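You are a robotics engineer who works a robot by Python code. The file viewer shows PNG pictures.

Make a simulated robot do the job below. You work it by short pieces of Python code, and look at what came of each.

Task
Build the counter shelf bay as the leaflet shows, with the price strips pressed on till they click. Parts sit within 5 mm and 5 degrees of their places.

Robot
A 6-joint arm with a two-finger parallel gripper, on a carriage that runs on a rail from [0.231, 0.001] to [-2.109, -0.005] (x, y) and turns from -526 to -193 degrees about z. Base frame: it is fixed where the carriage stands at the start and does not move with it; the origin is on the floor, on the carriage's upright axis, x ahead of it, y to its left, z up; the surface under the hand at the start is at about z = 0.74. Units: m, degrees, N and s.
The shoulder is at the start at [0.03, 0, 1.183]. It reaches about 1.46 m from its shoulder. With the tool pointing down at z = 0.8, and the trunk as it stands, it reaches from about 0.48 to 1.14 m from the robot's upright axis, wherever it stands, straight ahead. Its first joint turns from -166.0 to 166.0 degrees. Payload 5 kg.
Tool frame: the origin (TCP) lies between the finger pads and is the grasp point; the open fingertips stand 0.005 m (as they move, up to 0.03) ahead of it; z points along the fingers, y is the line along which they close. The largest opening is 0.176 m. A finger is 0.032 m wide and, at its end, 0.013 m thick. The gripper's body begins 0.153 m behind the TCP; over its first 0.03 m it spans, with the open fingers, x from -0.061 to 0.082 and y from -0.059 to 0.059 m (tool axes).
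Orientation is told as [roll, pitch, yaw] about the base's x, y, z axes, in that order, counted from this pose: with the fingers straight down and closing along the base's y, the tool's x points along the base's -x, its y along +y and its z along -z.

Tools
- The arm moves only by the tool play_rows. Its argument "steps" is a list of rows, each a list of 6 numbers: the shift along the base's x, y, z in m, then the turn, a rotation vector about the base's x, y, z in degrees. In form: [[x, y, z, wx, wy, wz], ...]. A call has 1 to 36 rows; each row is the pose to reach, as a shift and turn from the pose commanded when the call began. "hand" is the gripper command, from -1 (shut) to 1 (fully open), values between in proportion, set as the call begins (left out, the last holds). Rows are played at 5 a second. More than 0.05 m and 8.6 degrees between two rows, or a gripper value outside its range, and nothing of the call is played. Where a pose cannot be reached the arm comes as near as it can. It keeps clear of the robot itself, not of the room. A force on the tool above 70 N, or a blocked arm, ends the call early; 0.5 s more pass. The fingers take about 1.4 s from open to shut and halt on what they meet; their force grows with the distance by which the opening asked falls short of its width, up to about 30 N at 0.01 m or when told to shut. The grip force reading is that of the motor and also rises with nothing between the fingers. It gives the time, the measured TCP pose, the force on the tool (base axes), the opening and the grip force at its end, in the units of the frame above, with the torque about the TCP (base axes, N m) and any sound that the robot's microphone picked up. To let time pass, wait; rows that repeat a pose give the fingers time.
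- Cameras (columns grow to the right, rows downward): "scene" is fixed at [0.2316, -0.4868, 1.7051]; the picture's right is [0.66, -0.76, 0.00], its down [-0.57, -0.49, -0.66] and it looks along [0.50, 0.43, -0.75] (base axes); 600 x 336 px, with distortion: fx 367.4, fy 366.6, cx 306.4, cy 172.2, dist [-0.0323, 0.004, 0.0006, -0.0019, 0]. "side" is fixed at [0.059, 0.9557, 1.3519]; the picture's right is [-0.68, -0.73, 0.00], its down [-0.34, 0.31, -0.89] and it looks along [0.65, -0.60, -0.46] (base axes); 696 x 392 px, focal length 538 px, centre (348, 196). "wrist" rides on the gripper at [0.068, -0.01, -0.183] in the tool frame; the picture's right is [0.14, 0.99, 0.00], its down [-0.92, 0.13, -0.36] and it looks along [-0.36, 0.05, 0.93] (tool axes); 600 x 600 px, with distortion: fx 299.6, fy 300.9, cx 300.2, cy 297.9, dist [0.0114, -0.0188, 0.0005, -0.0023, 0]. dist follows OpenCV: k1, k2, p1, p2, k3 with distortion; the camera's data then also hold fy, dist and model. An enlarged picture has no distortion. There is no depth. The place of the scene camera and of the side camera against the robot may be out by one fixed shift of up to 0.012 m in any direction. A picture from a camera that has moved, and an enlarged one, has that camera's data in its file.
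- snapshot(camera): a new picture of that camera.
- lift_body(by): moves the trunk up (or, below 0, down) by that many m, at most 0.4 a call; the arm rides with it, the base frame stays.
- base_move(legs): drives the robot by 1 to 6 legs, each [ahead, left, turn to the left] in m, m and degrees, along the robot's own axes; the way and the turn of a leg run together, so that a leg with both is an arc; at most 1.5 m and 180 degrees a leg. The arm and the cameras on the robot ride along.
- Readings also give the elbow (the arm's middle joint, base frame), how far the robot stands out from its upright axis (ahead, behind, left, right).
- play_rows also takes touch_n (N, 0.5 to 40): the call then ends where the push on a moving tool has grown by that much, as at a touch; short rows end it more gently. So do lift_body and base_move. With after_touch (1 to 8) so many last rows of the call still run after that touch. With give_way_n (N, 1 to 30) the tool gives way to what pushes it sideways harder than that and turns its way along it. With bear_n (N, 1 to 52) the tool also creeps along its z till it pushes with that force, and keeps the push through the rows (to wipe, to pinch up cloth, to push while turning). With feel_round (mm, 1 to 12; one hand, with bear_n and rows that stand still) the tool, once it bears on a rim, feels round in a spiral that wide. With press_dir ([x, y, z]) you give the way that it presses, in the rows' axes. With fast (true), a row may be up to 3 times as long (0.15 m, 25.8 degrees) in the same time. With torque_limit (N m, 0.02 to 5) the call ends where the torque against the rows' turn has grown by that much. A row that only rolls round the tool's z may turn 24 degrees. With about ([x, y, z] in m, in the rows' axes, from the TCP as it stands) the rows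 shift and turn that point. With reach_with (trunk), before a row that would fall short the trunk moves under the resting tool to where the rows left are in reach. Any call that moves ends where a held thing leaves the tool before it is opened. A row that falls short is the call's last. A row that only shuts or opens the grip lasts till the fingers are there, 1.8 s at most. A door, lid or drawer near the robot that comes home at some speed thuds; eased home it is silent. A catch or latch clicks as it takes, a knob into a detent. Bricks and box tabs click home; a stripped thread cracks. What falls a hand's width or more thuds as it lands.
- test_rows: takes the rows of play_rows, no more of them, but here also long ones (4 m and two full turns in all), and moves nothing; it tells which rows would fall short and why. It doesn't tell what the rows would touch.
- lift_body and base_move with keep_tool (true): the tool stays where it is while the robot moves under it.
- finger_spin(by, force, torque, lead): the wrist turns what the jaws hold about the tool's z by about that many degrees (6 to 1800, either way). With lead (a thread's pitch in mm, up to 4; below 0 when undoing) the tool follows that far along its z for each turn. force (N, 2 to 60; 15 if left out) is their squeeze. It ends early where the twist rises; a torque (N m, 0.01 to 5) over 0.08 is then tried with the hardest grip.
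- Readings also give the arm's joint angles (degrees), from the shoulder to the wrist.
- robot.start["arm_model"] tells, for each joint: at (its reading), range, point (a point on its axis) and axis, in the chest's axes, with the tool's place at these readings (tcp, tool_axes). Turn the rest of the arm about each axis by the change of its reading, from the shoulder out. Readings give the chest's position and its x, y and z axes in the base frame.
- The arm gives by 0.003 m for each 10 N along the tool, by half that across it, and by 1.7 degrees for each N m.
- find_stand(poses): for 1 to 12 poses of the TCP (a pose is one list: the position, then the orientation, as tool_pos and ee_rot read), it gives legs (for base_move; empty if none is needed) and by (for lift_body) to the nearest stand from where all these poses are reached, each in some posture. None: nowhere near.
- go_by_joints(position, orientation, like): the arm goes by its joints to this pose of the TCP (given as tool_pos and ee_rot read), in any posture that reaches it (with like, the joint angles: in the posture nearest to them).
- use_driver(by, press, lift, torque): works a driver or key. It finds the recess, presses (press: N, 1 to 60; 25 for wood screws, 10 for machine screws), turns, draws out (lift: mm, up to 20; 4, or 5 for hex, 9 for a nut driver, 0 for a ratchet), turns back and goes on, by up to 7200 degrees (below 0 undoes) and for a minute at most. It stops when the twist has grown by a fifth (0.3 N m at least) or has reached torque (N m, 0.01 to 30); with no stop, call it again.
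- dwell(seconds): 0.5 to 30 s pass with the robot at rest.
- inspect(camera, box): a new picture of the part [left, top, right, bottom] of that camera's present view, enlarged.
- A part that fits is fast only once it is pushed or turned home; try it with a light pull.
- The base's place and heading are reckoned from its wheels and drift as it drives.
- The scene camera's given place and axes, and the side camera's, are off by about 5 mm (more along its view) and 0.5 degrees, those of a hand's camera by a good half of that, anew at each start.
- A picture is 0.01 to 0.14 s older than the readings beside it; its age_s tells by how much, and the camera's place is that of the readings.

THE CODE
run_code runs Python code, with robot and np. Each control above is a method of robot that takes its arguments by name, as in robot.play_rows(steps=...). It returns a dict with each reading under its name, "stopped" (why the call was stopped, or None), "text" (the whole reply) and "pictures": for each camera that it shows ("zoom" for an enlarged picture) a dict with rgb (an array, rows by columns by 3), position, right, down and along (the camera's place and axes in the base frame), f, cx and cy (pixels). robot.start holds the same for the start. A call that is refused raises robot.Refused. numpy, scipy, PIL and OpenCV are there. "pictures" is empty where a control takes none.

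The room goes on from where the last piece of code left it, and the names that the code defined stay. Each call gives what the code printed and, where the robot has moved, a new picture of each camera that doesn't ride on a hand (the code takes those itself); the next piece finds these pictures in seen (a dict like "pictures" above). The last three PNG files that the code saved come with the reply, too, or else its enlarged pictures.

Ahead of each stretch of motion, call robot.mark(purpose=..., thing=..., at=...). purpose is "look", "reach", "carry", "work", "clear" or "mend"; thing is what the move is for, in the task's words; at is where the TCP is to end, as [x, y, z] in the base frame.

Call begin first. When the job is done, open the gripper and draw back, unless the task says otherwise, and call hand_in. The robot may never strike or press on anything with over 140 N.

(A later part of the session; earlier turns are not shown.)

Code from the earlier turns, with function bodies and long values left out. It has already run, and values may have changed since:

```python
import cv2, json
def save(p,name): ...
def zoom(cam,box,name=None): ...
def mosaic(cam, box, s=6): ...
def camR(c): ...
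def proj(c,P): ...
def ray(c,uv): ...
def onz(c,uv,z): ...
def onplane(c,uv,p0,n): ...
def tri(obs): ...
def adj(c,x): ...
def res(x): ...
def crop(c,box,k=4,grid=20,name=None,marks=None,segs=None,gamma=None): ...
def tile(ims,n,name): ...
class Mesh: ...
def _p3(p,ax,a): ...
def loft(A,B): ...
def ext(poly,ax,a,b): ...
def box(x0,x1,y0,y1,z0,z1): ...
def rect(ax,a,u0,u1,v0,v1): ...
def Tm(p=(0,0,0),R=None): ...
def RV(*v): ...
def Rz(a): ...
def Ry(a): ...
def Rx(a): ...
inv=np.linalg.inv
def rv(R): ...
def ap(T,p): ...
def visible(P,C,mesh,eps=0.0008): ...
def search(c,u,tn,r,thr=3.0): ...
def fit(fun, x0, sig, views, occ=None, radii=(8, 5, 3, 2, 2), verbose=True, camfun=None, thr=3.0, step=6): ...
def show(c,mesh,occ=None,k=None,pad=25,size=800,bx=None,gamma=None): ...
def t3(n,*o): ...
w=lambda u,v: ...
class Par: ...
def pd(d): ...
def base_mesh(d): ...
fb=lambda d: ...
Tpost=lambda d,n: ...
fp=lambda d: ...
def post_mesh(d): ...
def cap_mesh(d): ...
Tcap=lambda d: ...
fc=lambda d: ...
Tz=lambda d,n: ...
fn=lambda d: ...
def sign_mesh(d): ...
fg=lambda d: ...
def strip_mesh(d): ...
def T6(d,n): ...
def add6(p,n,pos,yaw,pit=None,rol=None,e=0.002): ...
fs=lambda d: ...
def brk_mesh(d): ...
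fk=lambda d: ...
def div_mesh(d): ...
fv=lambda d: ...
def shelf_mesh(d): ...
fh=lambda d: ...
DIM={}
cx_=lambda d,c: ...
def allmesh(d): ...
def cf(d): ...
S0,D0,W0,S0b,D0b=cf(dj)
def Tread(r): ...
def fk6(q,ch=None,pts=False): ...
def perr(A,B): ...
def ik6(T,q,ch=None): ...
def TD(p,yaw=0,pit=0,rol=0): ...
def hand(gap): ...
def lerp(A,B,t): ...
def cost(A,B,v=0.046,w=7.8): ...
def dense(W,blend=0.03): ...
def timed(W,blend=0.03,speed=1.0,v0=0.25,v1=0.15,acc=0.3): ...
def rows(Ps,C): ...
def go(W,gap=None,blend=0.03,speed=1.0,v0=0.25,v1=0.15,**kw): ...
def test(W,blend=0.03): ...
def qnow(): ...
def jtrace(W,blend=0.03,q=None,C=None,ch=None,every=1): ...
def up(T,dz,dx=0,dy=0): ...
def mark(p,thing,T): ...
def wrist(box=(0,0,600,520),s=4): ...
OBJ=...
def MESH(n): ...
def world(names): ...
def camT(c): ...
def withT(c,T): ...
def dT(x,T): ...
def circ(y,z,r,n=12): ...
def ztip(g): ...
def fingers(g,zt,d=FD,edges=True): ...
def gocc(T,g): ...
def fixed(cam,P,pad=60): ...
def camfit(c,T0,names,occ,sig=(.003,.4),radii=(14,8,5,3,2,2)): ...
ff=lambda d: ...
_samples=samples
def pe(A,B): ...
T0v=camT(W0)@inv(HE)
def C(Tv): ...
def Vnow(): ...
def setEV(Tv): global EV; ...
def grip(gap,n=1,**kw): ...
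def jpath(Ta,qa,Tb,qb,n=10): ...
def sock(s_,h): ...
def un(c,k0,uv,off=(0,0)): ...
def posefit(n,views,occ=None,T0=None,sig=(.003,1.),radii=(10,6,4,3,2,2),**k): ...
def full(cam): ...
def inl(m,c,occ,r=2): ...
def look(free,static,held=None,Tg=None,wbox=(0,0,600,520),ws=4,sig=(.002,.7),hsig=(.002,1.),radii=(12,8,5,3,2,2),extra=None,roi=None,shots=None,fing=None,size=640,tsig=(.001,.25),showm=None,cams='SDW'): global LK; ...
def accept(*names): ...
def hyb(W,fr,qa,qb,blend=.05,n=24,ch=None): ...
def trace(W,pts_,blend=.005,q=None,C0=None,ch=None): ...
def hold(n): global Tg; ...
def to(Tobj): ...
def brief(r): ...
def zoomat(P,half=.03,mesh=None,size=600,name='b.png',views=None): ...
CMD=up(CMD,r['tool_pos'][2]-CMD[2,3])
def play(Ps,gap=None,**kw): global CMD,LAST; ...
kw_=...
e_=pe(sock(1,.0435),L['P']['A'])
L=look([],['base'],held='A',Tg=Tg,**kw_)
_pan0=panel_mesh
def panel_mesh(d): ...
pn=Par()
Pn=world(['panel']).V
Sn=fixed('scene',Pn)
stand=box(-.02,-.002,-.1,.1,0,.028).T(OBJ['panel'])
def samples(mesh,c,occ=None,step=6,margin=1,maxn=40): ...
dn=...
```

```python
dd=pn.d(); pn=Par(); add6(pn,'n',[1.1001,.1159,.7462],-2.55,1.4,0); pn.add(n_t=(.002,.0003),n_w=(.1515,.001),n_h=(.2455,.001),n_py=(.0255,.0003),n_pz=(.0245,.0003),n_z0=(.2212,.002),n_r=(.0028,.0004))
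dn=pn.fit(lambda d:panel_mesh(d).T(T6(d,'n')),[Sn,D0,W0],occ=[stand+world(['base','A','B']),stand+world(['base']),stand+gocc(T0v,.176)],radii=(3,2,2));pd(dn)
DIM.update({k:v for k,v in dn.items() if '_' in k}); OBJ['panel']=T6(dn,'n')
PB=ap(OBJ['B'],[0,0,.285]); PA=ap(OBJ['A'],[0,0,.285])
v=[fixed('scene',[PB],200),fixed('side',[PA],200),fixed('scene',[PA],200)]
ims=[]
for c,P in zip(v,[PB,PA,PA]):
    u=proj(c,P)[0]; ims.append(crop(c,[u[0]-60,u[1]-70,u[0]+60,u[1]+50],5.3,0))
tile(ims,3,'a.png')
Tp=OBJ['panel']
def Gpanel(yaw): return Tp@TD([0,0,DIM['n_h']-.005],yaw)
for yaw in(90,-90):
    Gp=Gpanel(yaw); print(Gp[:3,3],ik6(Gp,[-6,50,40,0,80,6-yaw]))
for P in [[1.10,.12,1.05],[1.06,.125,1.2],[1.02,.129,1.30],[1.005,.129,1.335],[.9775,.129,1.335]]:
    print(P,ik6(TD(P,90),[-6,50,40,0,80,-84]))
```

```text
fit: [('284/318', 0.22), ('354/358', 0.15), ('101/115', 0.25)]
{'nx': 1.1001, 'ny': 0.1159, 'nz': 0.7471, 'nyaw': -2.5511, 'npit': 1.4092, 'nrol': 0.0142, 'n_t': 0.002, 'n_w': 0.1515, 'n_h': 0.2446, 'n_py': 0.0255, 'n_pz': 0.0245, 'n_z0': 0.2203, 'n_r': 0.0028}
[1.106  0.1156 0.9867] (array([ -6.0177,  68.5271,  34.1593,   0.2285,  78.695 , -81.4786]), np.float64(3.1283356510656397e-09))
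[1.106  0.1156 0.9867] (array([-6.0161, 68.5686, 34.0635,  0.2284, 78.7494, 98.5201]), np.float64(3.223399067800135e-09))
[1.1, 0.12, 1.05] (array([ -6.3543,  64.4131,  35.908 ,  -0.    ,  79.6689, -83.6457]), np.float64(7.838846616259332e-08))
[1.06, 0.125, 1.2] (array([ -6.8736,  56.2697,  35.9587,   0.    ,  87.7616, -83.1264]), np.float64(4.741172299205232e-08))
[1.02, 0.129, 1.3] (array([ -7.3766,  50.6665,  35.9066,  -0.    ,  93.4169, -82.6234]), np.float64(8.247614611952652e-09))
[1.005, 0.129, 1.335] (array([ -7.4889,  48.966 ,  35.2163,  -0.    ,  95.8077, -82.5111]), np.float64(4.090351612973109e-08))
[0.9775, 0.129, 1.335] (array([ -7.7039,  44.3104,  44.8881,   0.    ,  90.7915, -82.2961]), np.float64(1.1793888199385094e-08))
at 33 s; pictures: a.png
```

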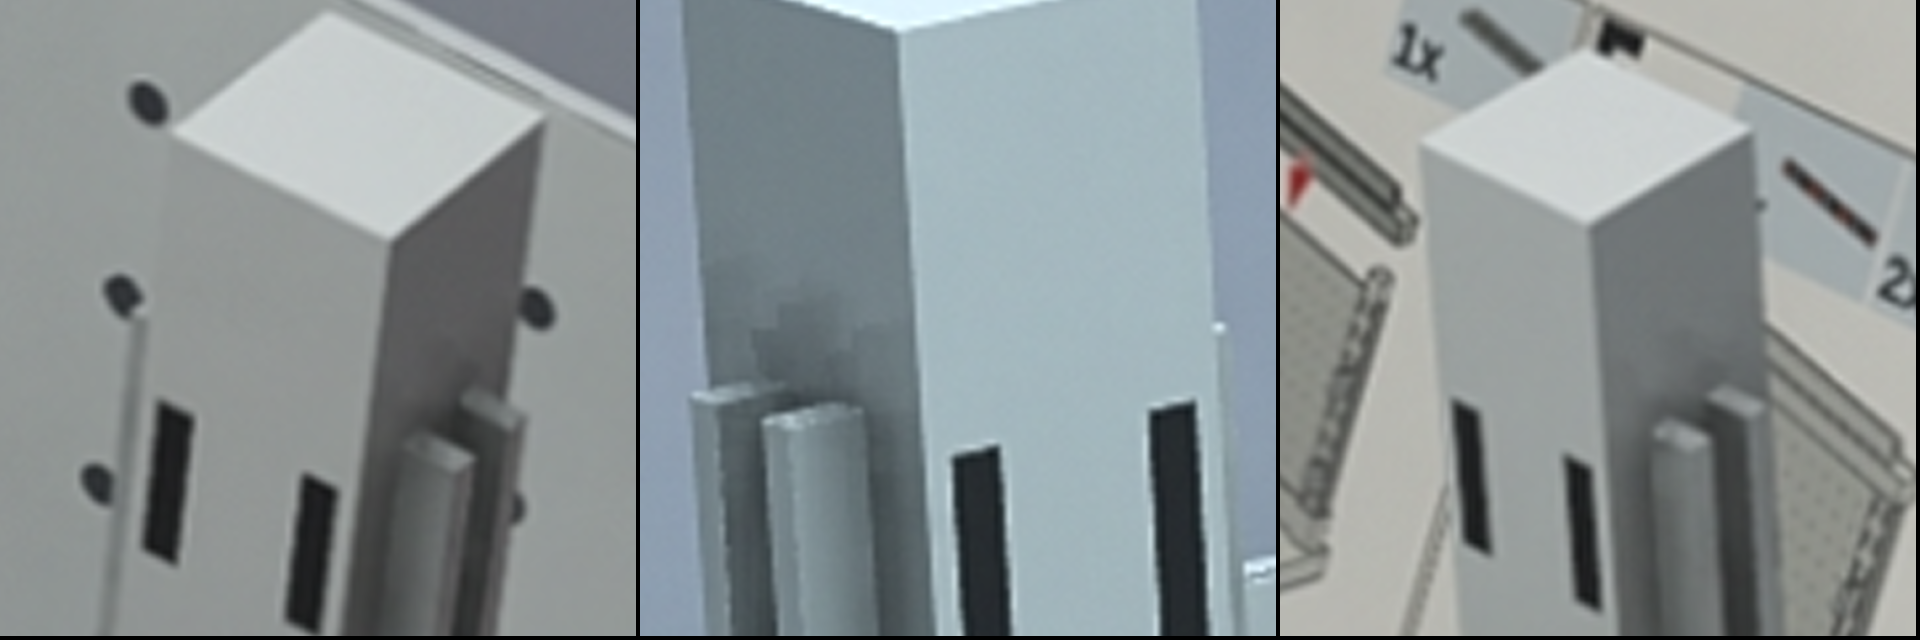

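```python
EV=np.array([0,-.0018,-.0005,0,0.1,0])
mark('clear','second post',up(CMD,0,-.08))
grip(.05)
Gp=Gpanel(90); Hp=C(up(Gp,.048))
Wp=hyb([CMD,up(CMD,.004,-.10),Tm([.88,.15,1.06]),Tm([1.03,.12,1.085]),up(Hp,.035),Hp],[0,.02,.55,.95,1,1],qnow(),[-6,68,34,0,78,-81],n=30)
trace(Wp,[[0,0,.03],[0.07,0,-.18]]); test(Wp,.005)
```

```text
t 34.1 pos [0.9541, 0.295, 0.9585] F [0.5, -0.7, -0.8] M [0.0, -0.05, -0.03] gap 0.0494 grip 0.0 q [-26.7, 64.4, 0.0, 114.2, 27.2, -89.2, -0.6]
   | mean force: [0.03, 0.01, 0.41]
   meas-cmd mm [-1.2 -1.1  0. ] deg [ 0.07 -0.03 -0.12]
[0.937 0.296 0.959] [array([0.967, 0.296, 0.959]), array([0.757, 0.294, 0.888])] [-27.  64. 116.  27. -91.  -1.] 
[0.905 0.296 0.961] [array([0.935, 0.296, 0.961]), array([0.725, 0.288, 0.891])] [-28.  63. 121.  27. -94.  -2.] 
[0.871 0.285 0.969] [array([0.9  , 0.287, 0.967]), array([0.687, 0.268, 0.912])] [-28.  61. 126.  26. -92.  -5.] 
[0.862 0.268 0.981] [array([0.892, 0.269, 0.976]), array([0.674, 0.244, 0.946])] [-27.  56. 130.  24. -85. -11.] 
[0.863 0.249 0.994] [array([0.892, 0.25 , 0.985]), array([0.673, 0.221, 0.982])] [-25.  50. 131.  22. -74. -16.] 
[0.867 0.229 1.007] [array([0.894, 0.231, 0.995]), array([0.677, 0.197, 1.019])] [-22.  45. 130.  20. -62. -22.] 
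[0.87 0.21 1.02] [array([0.896, 0.211, 1.005]), array([0.684, 0.171, 1.056])] [-19.  41. 129.  18. -50. -28.] 
[0.873 0.191 1.033] [array([0.897, 0.193, 1.015]), array([0.695, 0.145, 1.091])] [-17.  37. 127.  16. -38. -33.] 
[0.879 0.174 1.044] [array([0.901, 0.176, 1.024]), array([0.711, 0.121, 1.124])] [-14.  35. 123.  14. -25. -39.] 
[0.889 0.16  1.054] [array([0.909, 0.162, 1.031]), array([0.734, 0.1  , 1.152])] [-12.  33. 119.  13. -14. -44.] 
[0.904 0.149 1.061] [array([0.921, 0.152, 1.037]), array([0.764, 0.082, 1.176])] [-10.  33. 113.  11.  -2. -49.] 
[0.922 0.142 1.067] [array([0.937, 0.145, 1.041]), array([0.799, 0.069, 1.197])] [ -8.  35. 106.   9.   9. -54.] 
[0.943 0.137 1.071] [array([0.956, 0.14 , 1.043]), array([0.839, 0.06 , 1.213])] [ -8.  37.  99.   8.  20. -59.] 
[0.965 0.133 1.074] [array([0.975, 0.136, 1.046]), array([0.88 , 0.053, 1.228])] [ -7.  39.  91.   6.  30. -63.] 
[0.987 0.129 1.078] [array([0.994, 0.131, 1.049]), array([0.923, 0.048, 1.241])] [ -7.  42.  82.   5.  41. -68.] 
[1.01  0.125 1.08 ] [array([1.015, 0.126, 1.051]), array([0.968, 0.046, 1.252])] [ -6.  47.  72.   3.  52. -72.] 
[1.041 0.121 1.081] [array([1.043, 0.122, 1.051]), array([1.02 , 0.045, 1.257])] [ -6.  52.  59.   2.  64. -77.] 
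[1.075 0.118 1.076] [array([1.075, 0.119, 1.046]), array([1.068, 0.046, 1.255])] [ -6.  59.  45.   1.  75. -80.] 
[1.099 0.118 1.063] [array([1.098, 0.118, 1.033]), array([1.098, 0.047, 1.243])] [ -6.  65.  33.   0.  83. -81.] 
[1.106 0.117 1.046] [array([1.105, 0.117, 1.016]), array([1.106, 0.047, 1.226])] [ -6.  67.  30.   0.  84. -81.] 
[1.106 0.117 1.035] [array([1.105, 0.117, 1.005]), array([1.107, 0.047, 1.215])] [ -6.  67.  31.   0.  83. -81.] 
21 every row is in reach
at 34 s; pictures: scene, side
```

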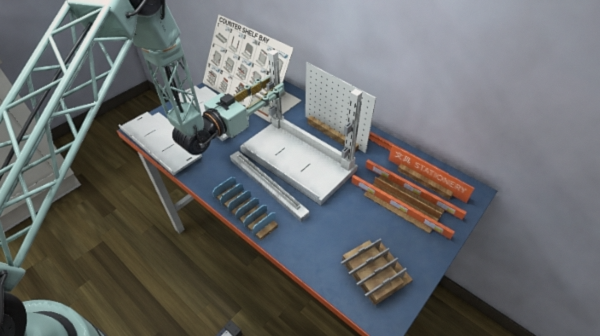

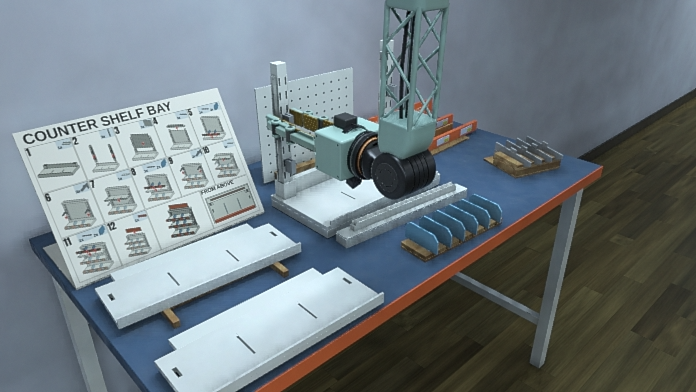

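```python
mark('reach','back panel',C(Gp))
go(Wp,blend=.005,speed=.9)
L=look(['panel','A','B'],['base','sign','s1','s2'],sig=(.001,.4),extra=stand,radii=(10,6,4,3,2,2))
for n,s_ in(('A',1),('B',-1)): print(n,pe(sock(s_,-.002),L['P'][n]))
save(cv2.resize(L['shots'][2]['rgb'],None,fx=.6,fy=.6,interpolation=cv2.INTER_AREA),'b.png')
```

```text
t 39.3 pos [1.104, 0.1172, 1.0344] F [-0.4, -0.4, 0.6] M [0.05, 0.0, 0.02] gap 0.0494 grip 0.1 q [-6.1, 67.5, 0.0, 30.6, 0.2, 83.3, -81.4]
   meas-cmd mm [-2.  -0.2 -0.8] deg [-0.01  0.19  0.05]
 fit: [('1612/1830', 0.29), ('1892/2164', 0.26), ('669/1163', 0.56)]
  tool V [1.1041 0.1157 1.0347] vs prior [-0.94  0.51  0.24  0.33  0.01 -0.03] sd [0.13 0.13 0.21 0.03 0.03 0.02]
   panel d [-0.01  0.    0.02 -0.   -0.   -0.03] sd [0.11 0.11 0.08 0.04 0.04 0.02] match ['287/306', '308/312', '166/177']
   A d [ 0.35 -0.17  1.96  0.01 -0.18  0.04] sd [0.16 0.15 0.09 0.04 0.05 0.22] match ['425/488', '568/609', '-']
   B d [-0.19 -0.05  1.81 -0.01  0.13  0.29] sd [0.12 0.12 0.09 0.03 0.04 0.18] match ['441/491', '542/576', '134/374']
   static base ['391/408', '398/455', '328/418'];   static sign ['6/6', '56/88', '3/34'];   static s1 ['21/21', '29/29', '32/32'];   static s2 ['64/64', '43/47', '34/43'];
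A [-0.    0.12  2.1   0.03  0.02  0.05]
B [-0.2   0.31  1.99  0.07  0.04  0.36]
at 39 s; pictures: scene, side, a.png, b.png
```

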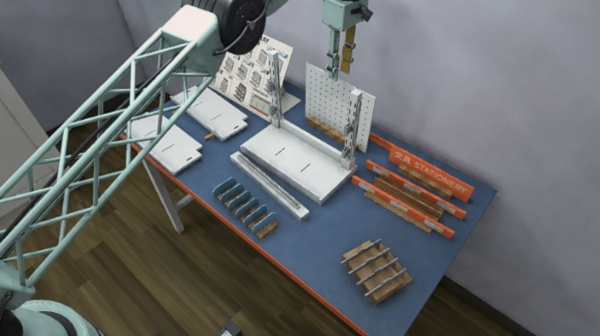

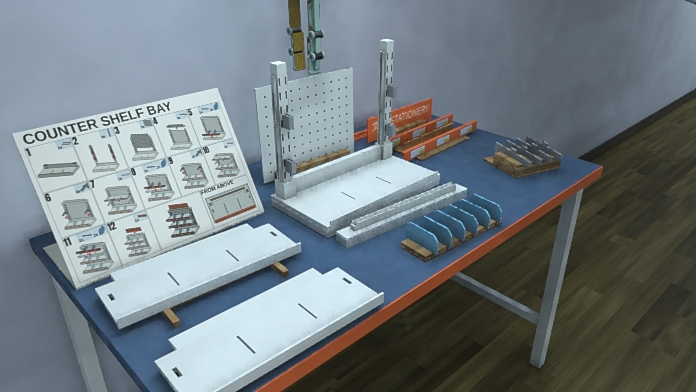

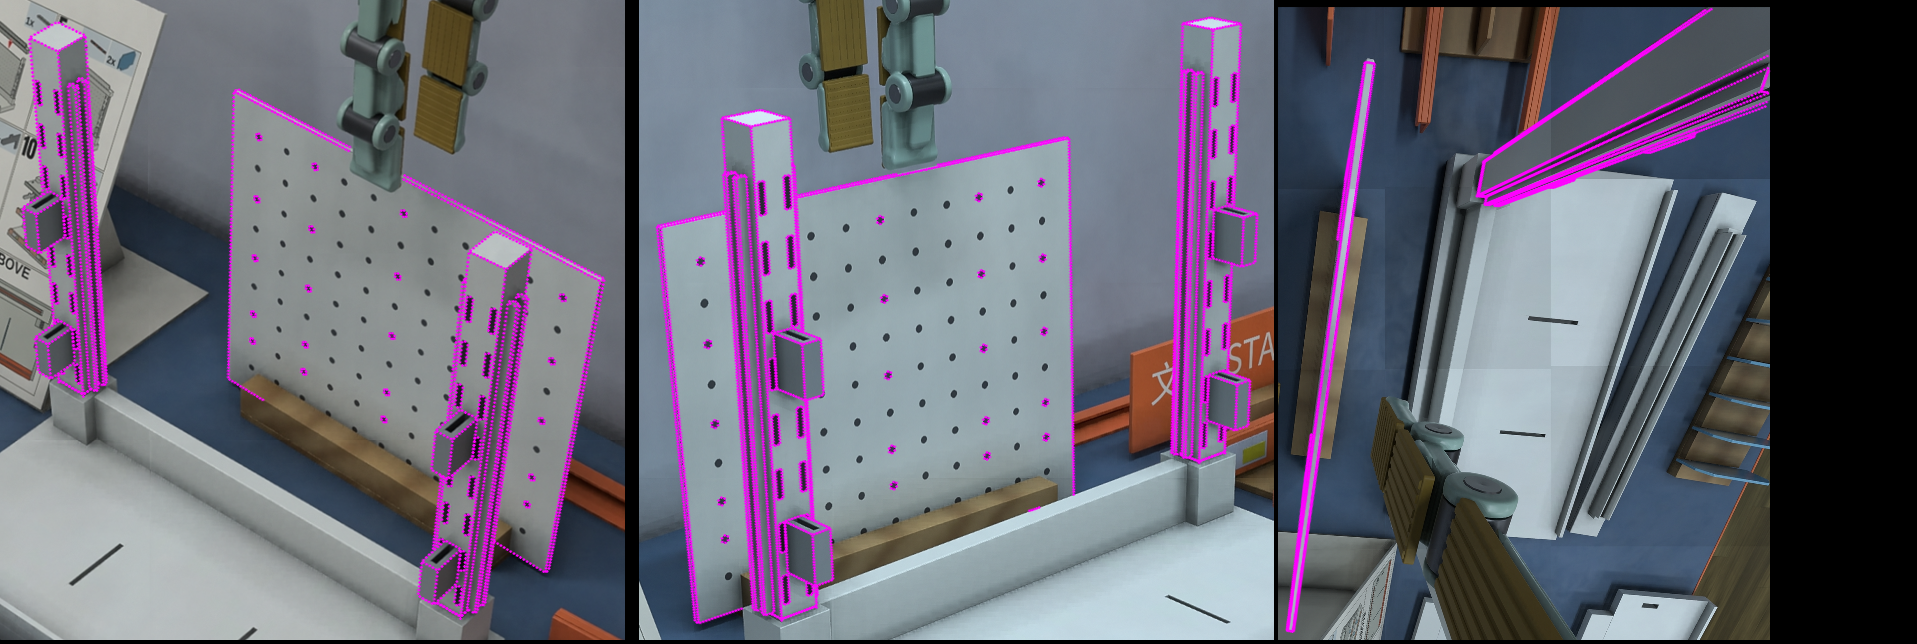

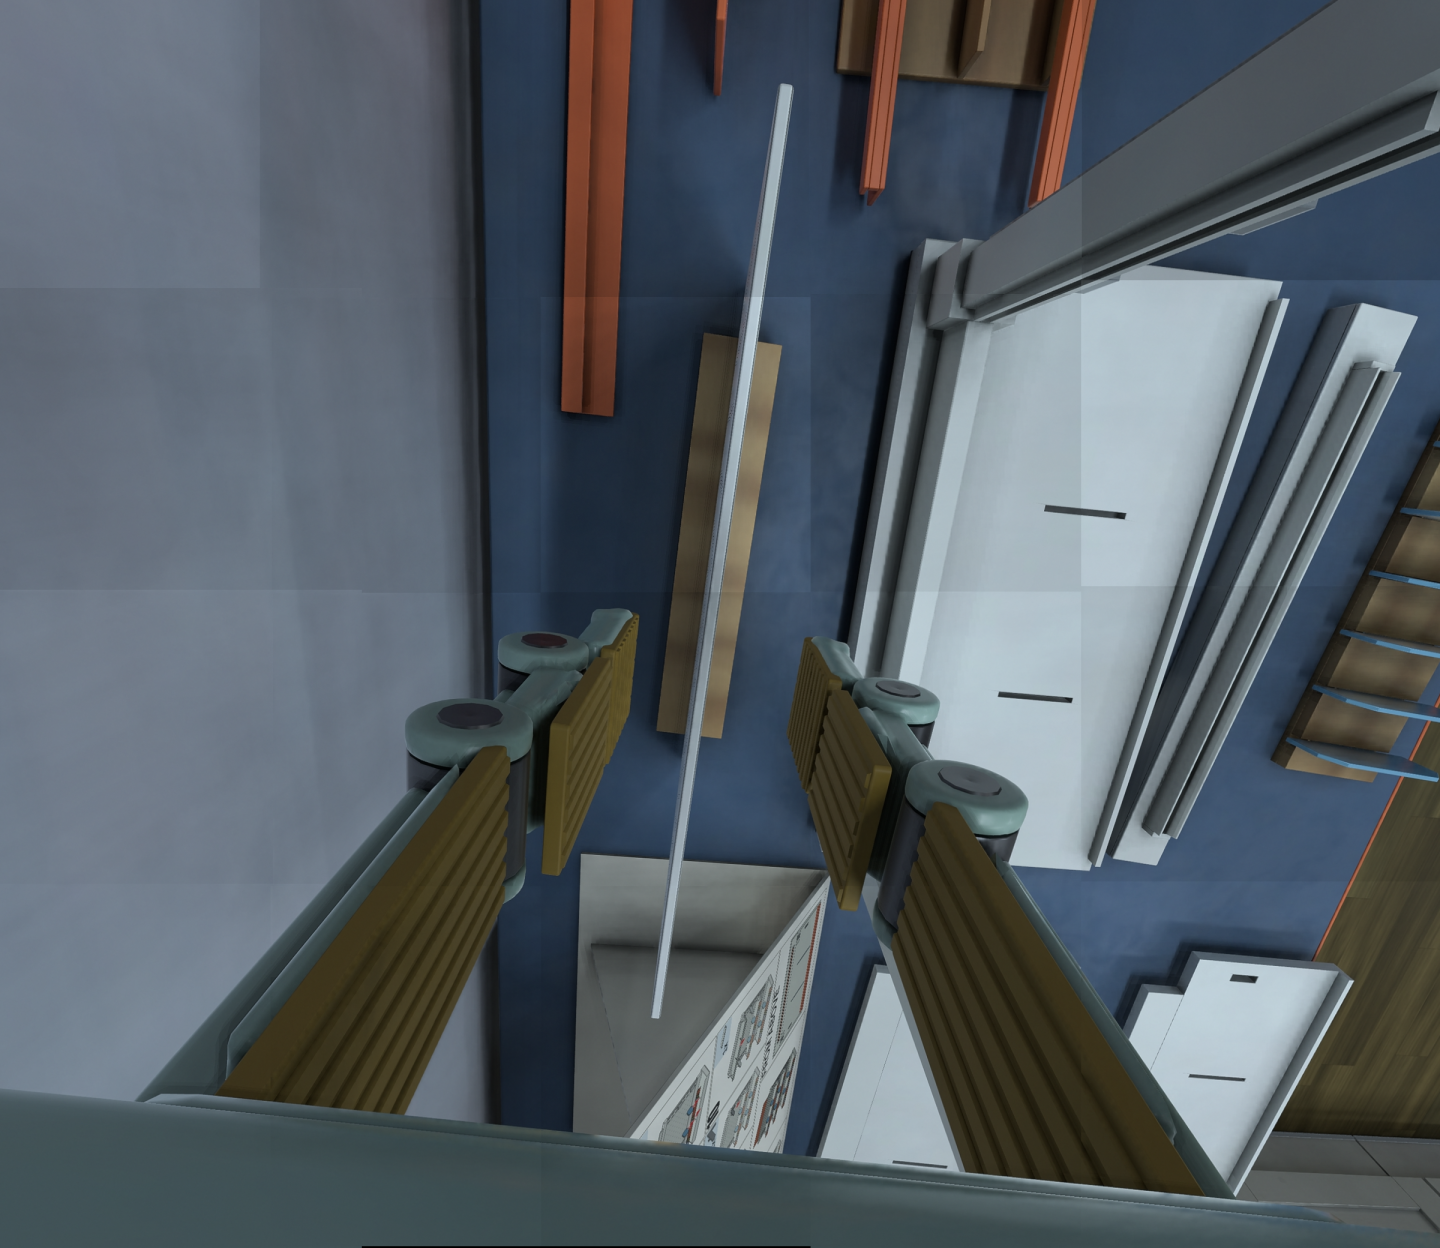

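```python
accept('panel','A','B'); Wstrip3=L['views'][2]
Tp=OBJ['panel']; Gp=Gpanel(90)
go(C(Gp),gap=.03,speed=.5)
r=grip(0.0)
Tg=inv(Gp)@Tp
def pan(h,dx=0): return OBJ['base']@Tm([dx,0,h])
Wp=[to(Tp@Tm([0,0,.06])),to(pan(.20,.075)),to(pan(.325,.03)),to(pan(.33)),to(pan(.292))]
if 0.001<r['finger_gap']<0.007:
    trace(Wp,[Tg[:3,3]],blend=.02); test(Wp,.02)
```

```text
EV [-1.92 -1.7  -0.41  0.33  0.17  0.  ]
t 40.3 pos [1.1064, 0.1157, 0.9876] F [-0.5, 0.2, 0.2] M [-0.03, -0.01, 0.03] gap 0.0296 grip 0.0 q [-6.2, 69.0, 0.0, 33.0, -0.1, 79.4, -81.2]
   meas-cmd mm [-1.5 -1.6  0.5] deg [-0.09  0.18 -0.02]
t 41.0 pos [1.1066, 0.1158, 0.9876] F [0.4, 0.0, -0.5] M [0.02, 0.03, -0.03] gap 0.004 grip 26.0 q [-6.2, 69.0, 0.0, 33.1, -0.1, 79.3, -81.2]
   | mean force: [-0.3, -0.24, -0.11]
   meas-cmd mm [-1.3 -1.5  0.5] deg [ 0.01  0.17 -0.02]
[1.108 0.117 1.004] [array([1.103, 0.116, 0.764])] [ -6.  68.  32.  -0.  81. -81.] 
[1.109 0.117 1.033] [array([1.104, 0.116, 0.793])] [ -6.  68.  29.  -0.  84. -81.] 
[1.101 0.119 1.072] [array([1.097, 0.118, 0.832])] [ -6.  66.  30.  -0.  85. -81.] 
[1.087 0.123 1.112] [array([1.085, 0.121, 0.873])] [ -7.  62.  33.  -0.  85. -82.] 
[1.074 0.126 1.153] [array([1.072, 0.125, 0.913])] [ -7.  59.  35.  -0.  86. -82.] 
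[1.06  0.129 1.194] [array([1.06 , 0.128, 0.954])] [ -7.  56.  37.  -0.  87. -83.] 
[1.046 0.13  1.234] [array([1.047, 0.129, 0.995])] [ -7.  54.  37.  -0.  89. -83.] 
[1.031 0.13  1.275] [array([1.032, 0.129, 1.035])] [ -7.  52.  36.  -0.  92. -83.] 
[1.018 0.13  1.311] [array([1.019, 0.129, 1.072])] [ -8.  51.  35.  -0.  95. -82.] 
[1.    0.13  1.336] [array([1.001, 0.129, 1.097])] [ -8.  48.  37.  -0.  95. -82.] 
[0.98 0.13 1.33] [array([0.981, 0.129, 1.09 ])] [ -8.  45.  45.  -0.  90. -82.] 
[0.979 0.13  1.313] [array([0.98 , 0.129, 1.073])] [ -8.  44.  48.  -0.  88. -82.] 
[0.979 0.13  1.303] [array([0.98 , 0.129, 1.063])] [ -8.  44.  49.  -0.  87. -82.] 
13 every row is in reach
at 41 s; pictures: scene, side
```

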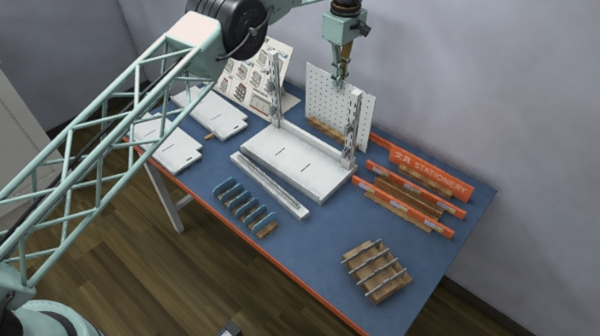

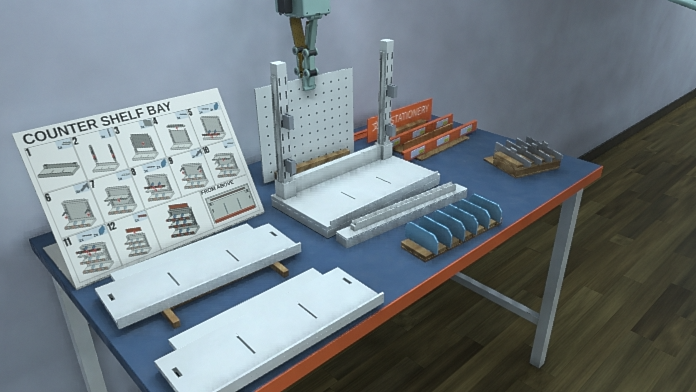

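```python
Wp=[to(Tp@Tm([0,0,.06])),to(pan(.20,.075)),to(pan(.325,.03)),to(pan(.332)),to(pan(.317))]
mark('carry','back panel',to(pan(.04)))
go(Wp,blend=.02,speed=.8)
kwp=dict(hsig=(.002,.8),roi=ap(OBJ['base'],[[0,.19,.2],[0,-.19,.2]]),wbox=(150,0,450,520),showm=['A','B'])
L=look([],['base','A','B'],held='panel',Tg=Tg,radii=(12,8,5,3,2,2),**kwp)
print(pe(pan(.317),L['P']['panel']))
```

```text
t 44.4 pos [0.9799, 0.1295, 1.328] F [0.4, -0.8, -2.2] M [0.0, -0.01, -0.01] gap 0.004 grip 26.4 q [-7.9, 44.4, 0.0, 45.7, -0.3, 89.9, -82.3]
   meas-cmd mm [ 0.5 -0.9  0.3] deg [0.03 0.07 0.25]
 fit: [('1080/1187', 0.23), ('851/952', 0.23), ('526/574', 0.3)]
  tool V [0.9778 0.1292 1.3271] vs prior [-1.37  1.42 -0.58  0.01 -0.02 -0.01] sd [0.14 0.42 0.31 0.05 0.02 0.03]
   panel d [-1.13  0.    0.19  0.19  0.3  -0.02] sd [0.1  0.25 0.31 0.06 0.02 0.02] match ['270/273', '144/153', '155/155']
   static base ['111/114', '-', '294/309'];   static A ['421/484', '300/320', '-'];   static B ['293/316', '438/479', '92/110'];
[-0.5  -0.22  0.02  0.02  0.22  0.13]
at 44 s; pictures: scene, side, a.png
```

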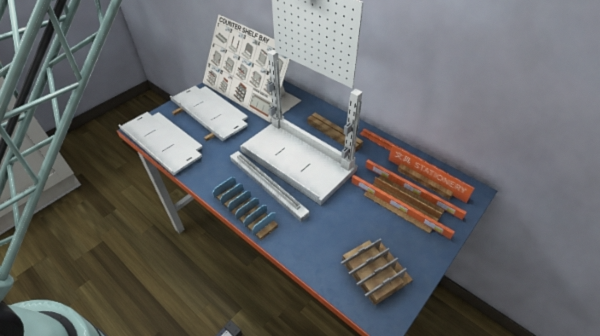

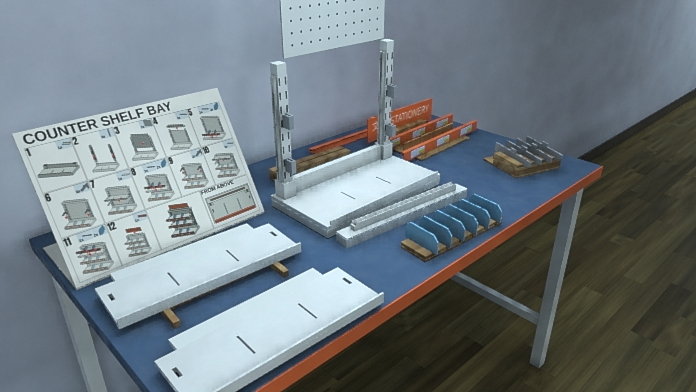

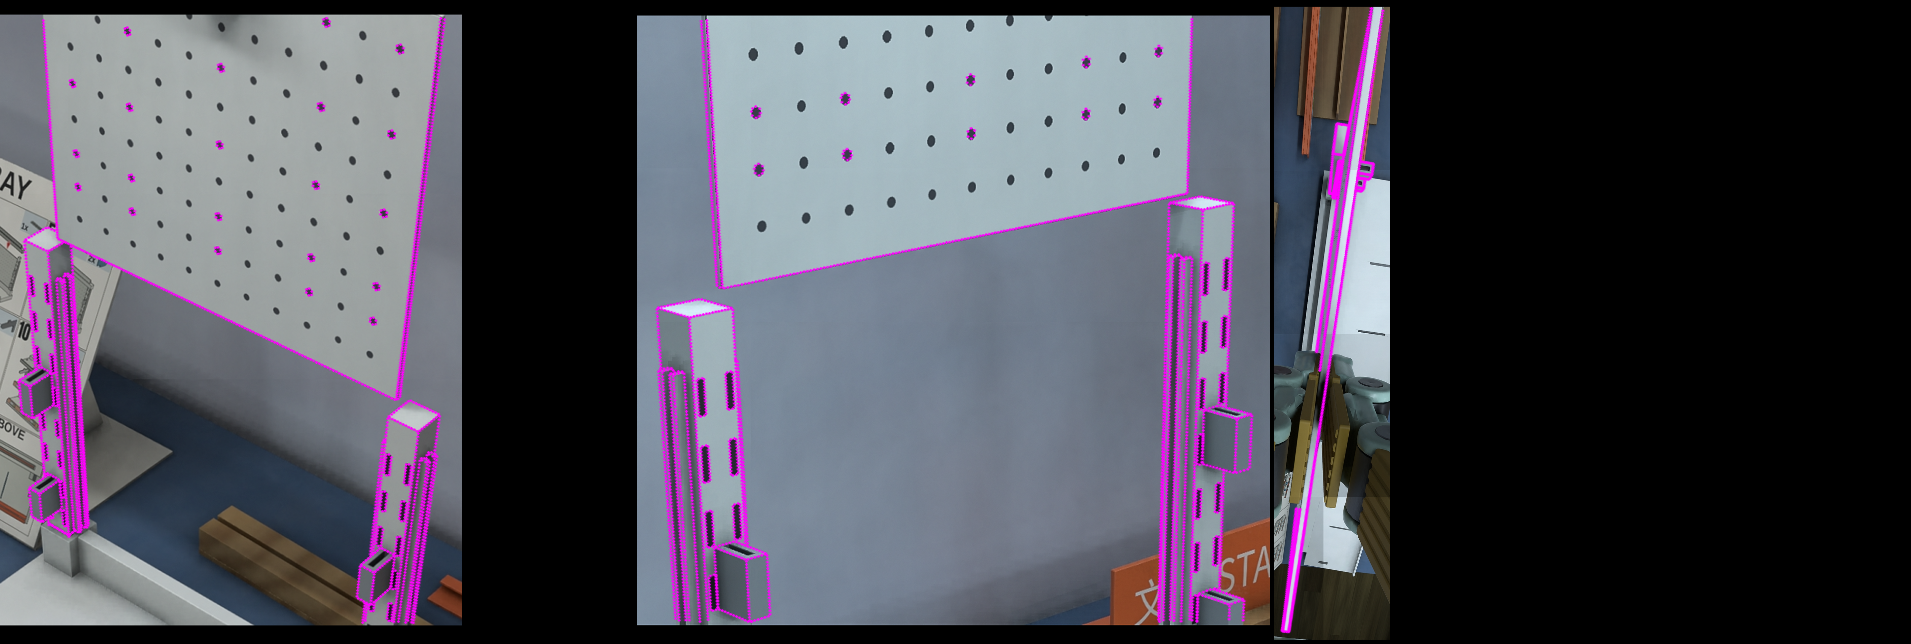

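```python
hold('panel')
go([to(pan(.313)),to(pan(.287))],blend=.002,speed=.2,v0=.05,v1=.04,touch_n=4)
L=look([],['base','A','B'],held='panel',Tg=Tg,radii=(6,4,3,2,2),**kwp)
def rel(T,pts_): return np.round((ap(inv(OBJ['base'])@T,pts_))*1000,2)
print(pe(pan(.287),L['P']['panel'])); print(rel(L['P']['panel'],[[0,.15,0],[0,-.15,0]]))
ims=[]
for c,s_ in((L['views'][0],1),(L['views'][1],-1)):
    P=ap(OBJ['base'],[0,s_*.15,.285]); u=proj(c,P)[0]; ims.append(crop(c,[u[0]-40,u[1]-40,u[0]+40,u[1]+40],7,0))
tile(ims,2,'b.png')
```

```text
EV [-1.62 -1.21 -0.59  0.15  0.09  0.14]
t 46.0 pos [0.9787, 0.1295, 1.2968] F [-0.1, -0.3, -2.7] M [0.0, 0.02, -0.01] gap 0.004 grip 26.1 q [-7.9, 44.2, 0.0, 49.7, -0.3, 86.0, -82.3]
   meas-cmd mm [-0.3 -1.3 -0.9] deg [0.05 0.29 0.38]
 fit: [('1092/1208', 0.24), ('876/971', 0.23), ('563/608', 0.26)]
  tool V [0.9786 0.1296 1.2964] vs prior [ 0.21  1.48 -0.5   0.06  0.12  0.05] sd [0.12 0.28 0.25 0.04 0.02 0.03]
   panel d [ 0.02 -0.08  0.07  0.06 -0.   -0.01] sd [0.09 0.17 0.25 0.05 0.02 0.02] match ['301/304', '173/181', '152/155']
   static base ['108/114', '-', '299/320'];   static A ['418/474', '300/320', '-'];   static B ['296/316', '432/470', '126/133'];
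[ 0.25 -0.01 -0.63  0.05  0.24  0.19]
[[  -0.24  149.99  286.51]
 [   0.73 -150.01  286.23]]
at 46 s; pictures: scene, side, a.png, b.png
```

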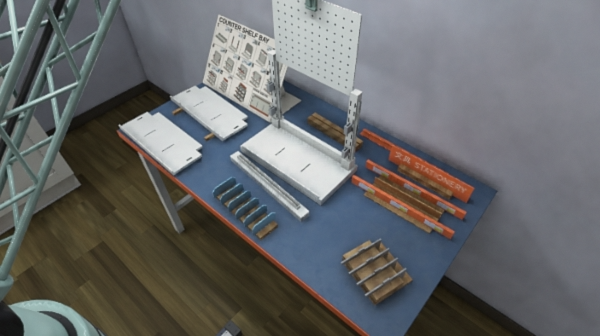

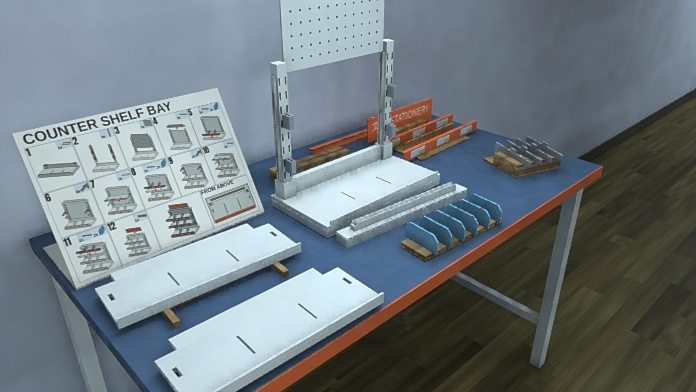

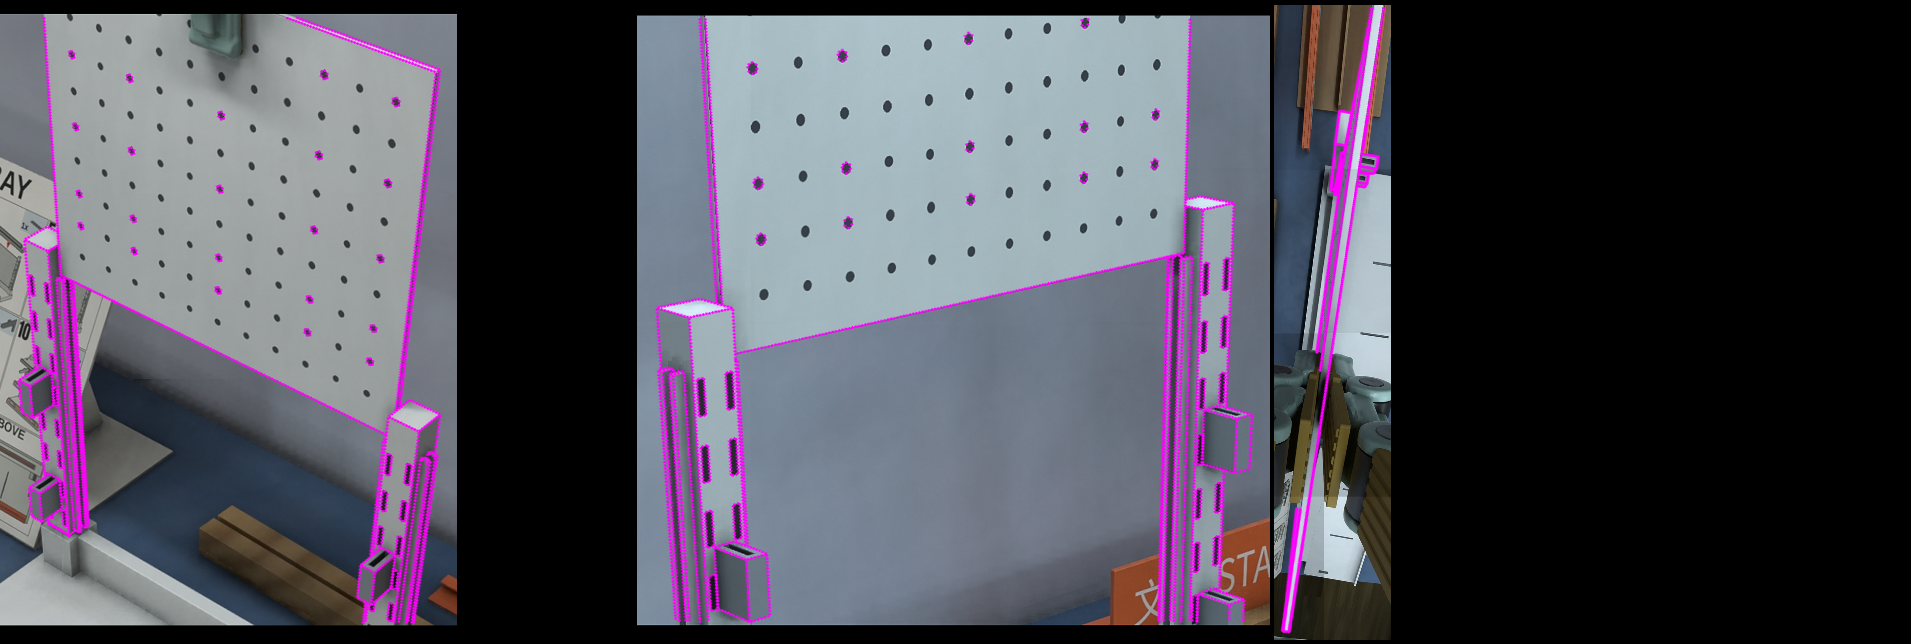

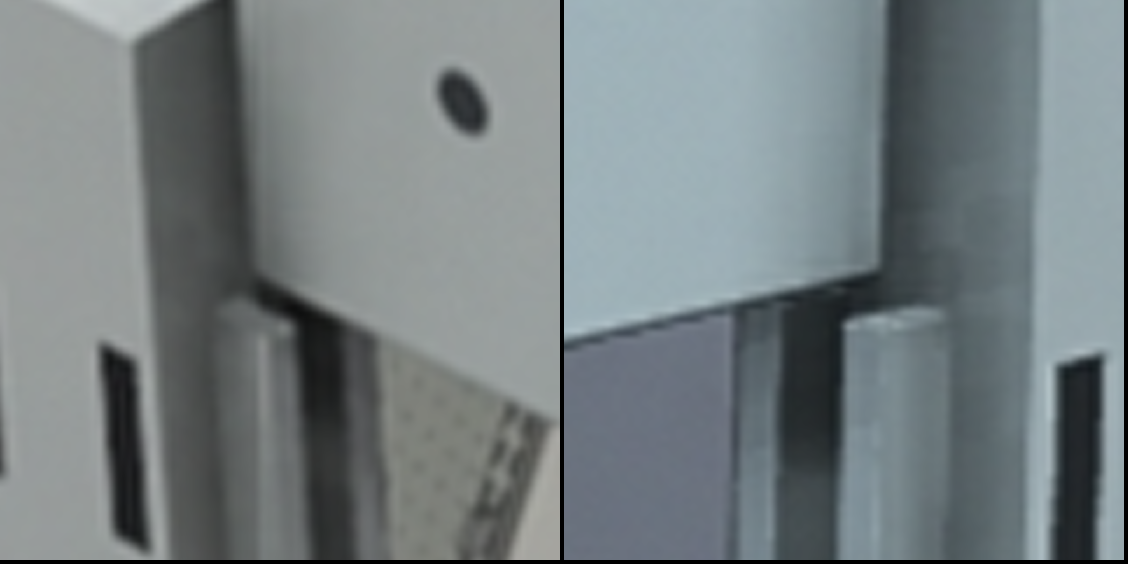

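```python
hold('panel')
r=go([to(pan(.2858)),to(pan(.272))],blend=.001,speed=.1,v0=.02,v1=.04,touch_n=4)
L=look([],['base','A','B'],held='panel',Tg=Tg,radii=(6,4,3,2,2),size=400,**kwp)
print(pe(pan(.272),L['P']['panel'])); print(rel(L['P']['panel'],[[0,.15,0],[0,-.15,0]]))
```

```text
EV [-0.39 -1.13 -1.29  0.15  0.33  0.34]
t 47.1 pos [0.9776, 0.1299, 1.2822] F [-0.2, 0.4, -3.2] M [0.0, 0.01, -0.01] gap 0.004 grip 26.5 q [-8.0, 43.5, 0.0, 52.9, -0.4, 82.9, -81.7]
   meas-cmd mm [-0.2 -1.1 -1.1] deg [ 0.2  -0.07  0.07]
 fit: [('1074/1210', 0.32), ('797/968', 0.39), ('519/574', 0.33)]
  tool V [0.9767 0.1298 1.282 ] vs prior [-1.1   1.27 -0.16  0.01 -0.14 -0.1 ] sd [0.12 0.32 0.43 0.04 0.02 0.03]
   panel d [-0.33  0.2   0.62 -0.01  0.09  0.01] sd [0.09 0.2  0.43 0.06 0.02 0.02] match ['311/313', '181/188', '146/155']
   static base ['108/114', '-', '264/285'];   static A ['388/467', '283/320', '7/10'];   static B ['301/316', '419/460', '113/124'];
[ 0.53  0.29  0.55  0.03 -0.29 -0.25]
[[   1.19  150.29  272.63]
 [  -0.14 -149.71  272.46]]
at 47 s; pictures: scene, side, a.png
```

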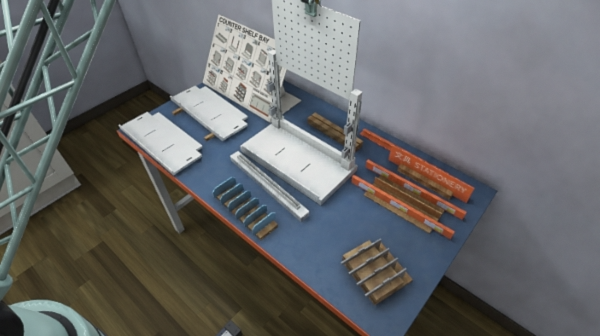

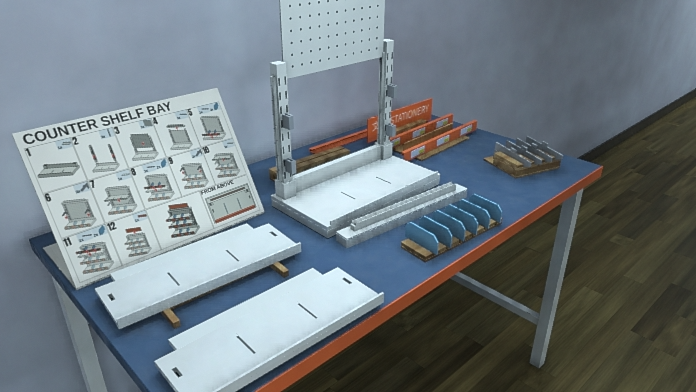

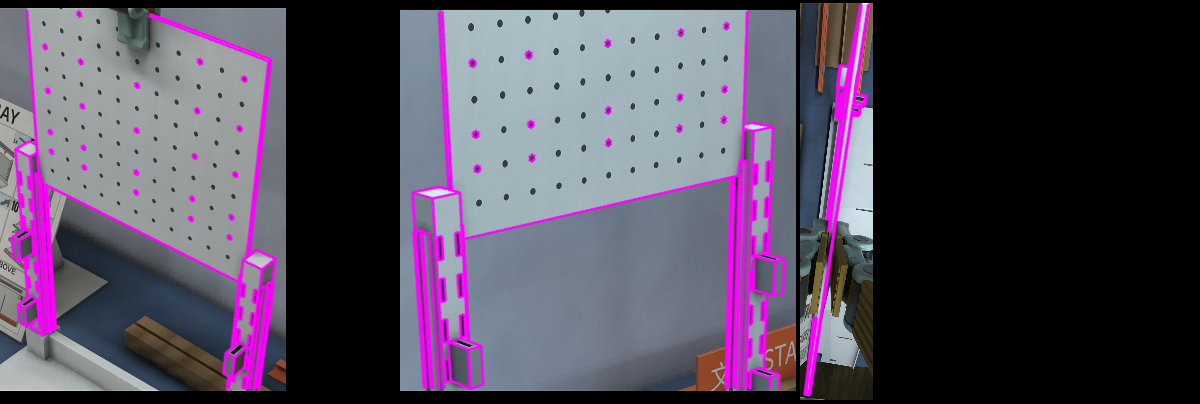

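```python
ims=[]
for c,s_ in((L['views'][0],1),(L['views'][1],-1)):
    P=ap(OBJ['base'],[0,s_*.15,.28]); u=proj(c,P)[0]; ims.append(crop(c,[u[0]-40,u[1]-40,u[0]+40,u[1]+40],6,0))
tile(ims,2,'b.png')
EVo=EV.copy(); hold('panel'); EV=(EV*.6+EVo*.4)
r=go([to(pan(.26)),to(pan(.05))],blend=.005,speed=.35,v0=.08,v1=.1)
if not r['stopped'] and abs(r['wrist_force'][2])<8:
    r=go([to(pan(.034))],speed=.15,v0=.1,v1=.05,touch_n=10)
L=look([],['base','A','B'],held='panel',Tg=Tg,radii=(6,4,3,2,2),size=500,**kwp)
print(pe(pan(.04),L['P']['panel'])); print(rel(L['P']['panel'],[[0,.15,0],[0,-.15,0]]))
```

```text
EV [-1.12 -1.21 -1.37  0.2  -0.05  0.08]
t 50.6 pos [0.9786, 0.1302, 1.0607] F [-0.2, -0.5, -2.4] M [-0.01, -0.01, 0.04] gap 0.004 grip 26.0 q [-7.9, 48.8, 0.0, 69.7, -0.5, 61.0, -81.6]
   meas-cmd mm [ 0.4 -0.6 -0.1] deg [ 0.22 -0.11  0.02]
t 52.0 pos [0.9786, 0.1307, 1.0507] F [1.1, -0.3, -0.2] M [0.16, 0.0, 0.08] gap 0.004 grip 26.5 q [-7.9, 49.2, 0.0, 69.9, -0.5, 60.3, -81.6]
   | stopped in row 3: the force on the tool changed by as much as was asked; the commanded pose now lies on the row's line, as far along as the tool got
   meas-cmd mm [ 0.4 -0.1  0. ] deg [ 0.22 -0.11  0.02]
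 fit: [('1152/1356', 0.27), ('1371/1535', 0.26), ('718/933', 0.39)]
  tool V [0.9773 0.1295 1.0503] vs prior [-1.04  0.61  0.11  0.02 -0.03 -0.17] sd [0.04 0.11 0.13 0.03 0.02 0.01]
   panel d [-0.68 -0.06 -0.38 -0.04  0.18  0.02] sd [0.1  0.15 0.15 0.05 0.03 0.02] match ['201/231', '245/245', '145/155']
   static base ['250/267', '216/226', '256/306'];   static A ['307/369', '543/609', '125/160'];   static B ['443/491', '441/455', '237/312'];
[-0.1   0.03  0.46  0.01  0.02 -0.25]
[[   0.56  150.02   40.5 ]
 [  -0.75 -149.97   40.43]]
at 52 s; pictures: scene, side, b.png, a.png
```

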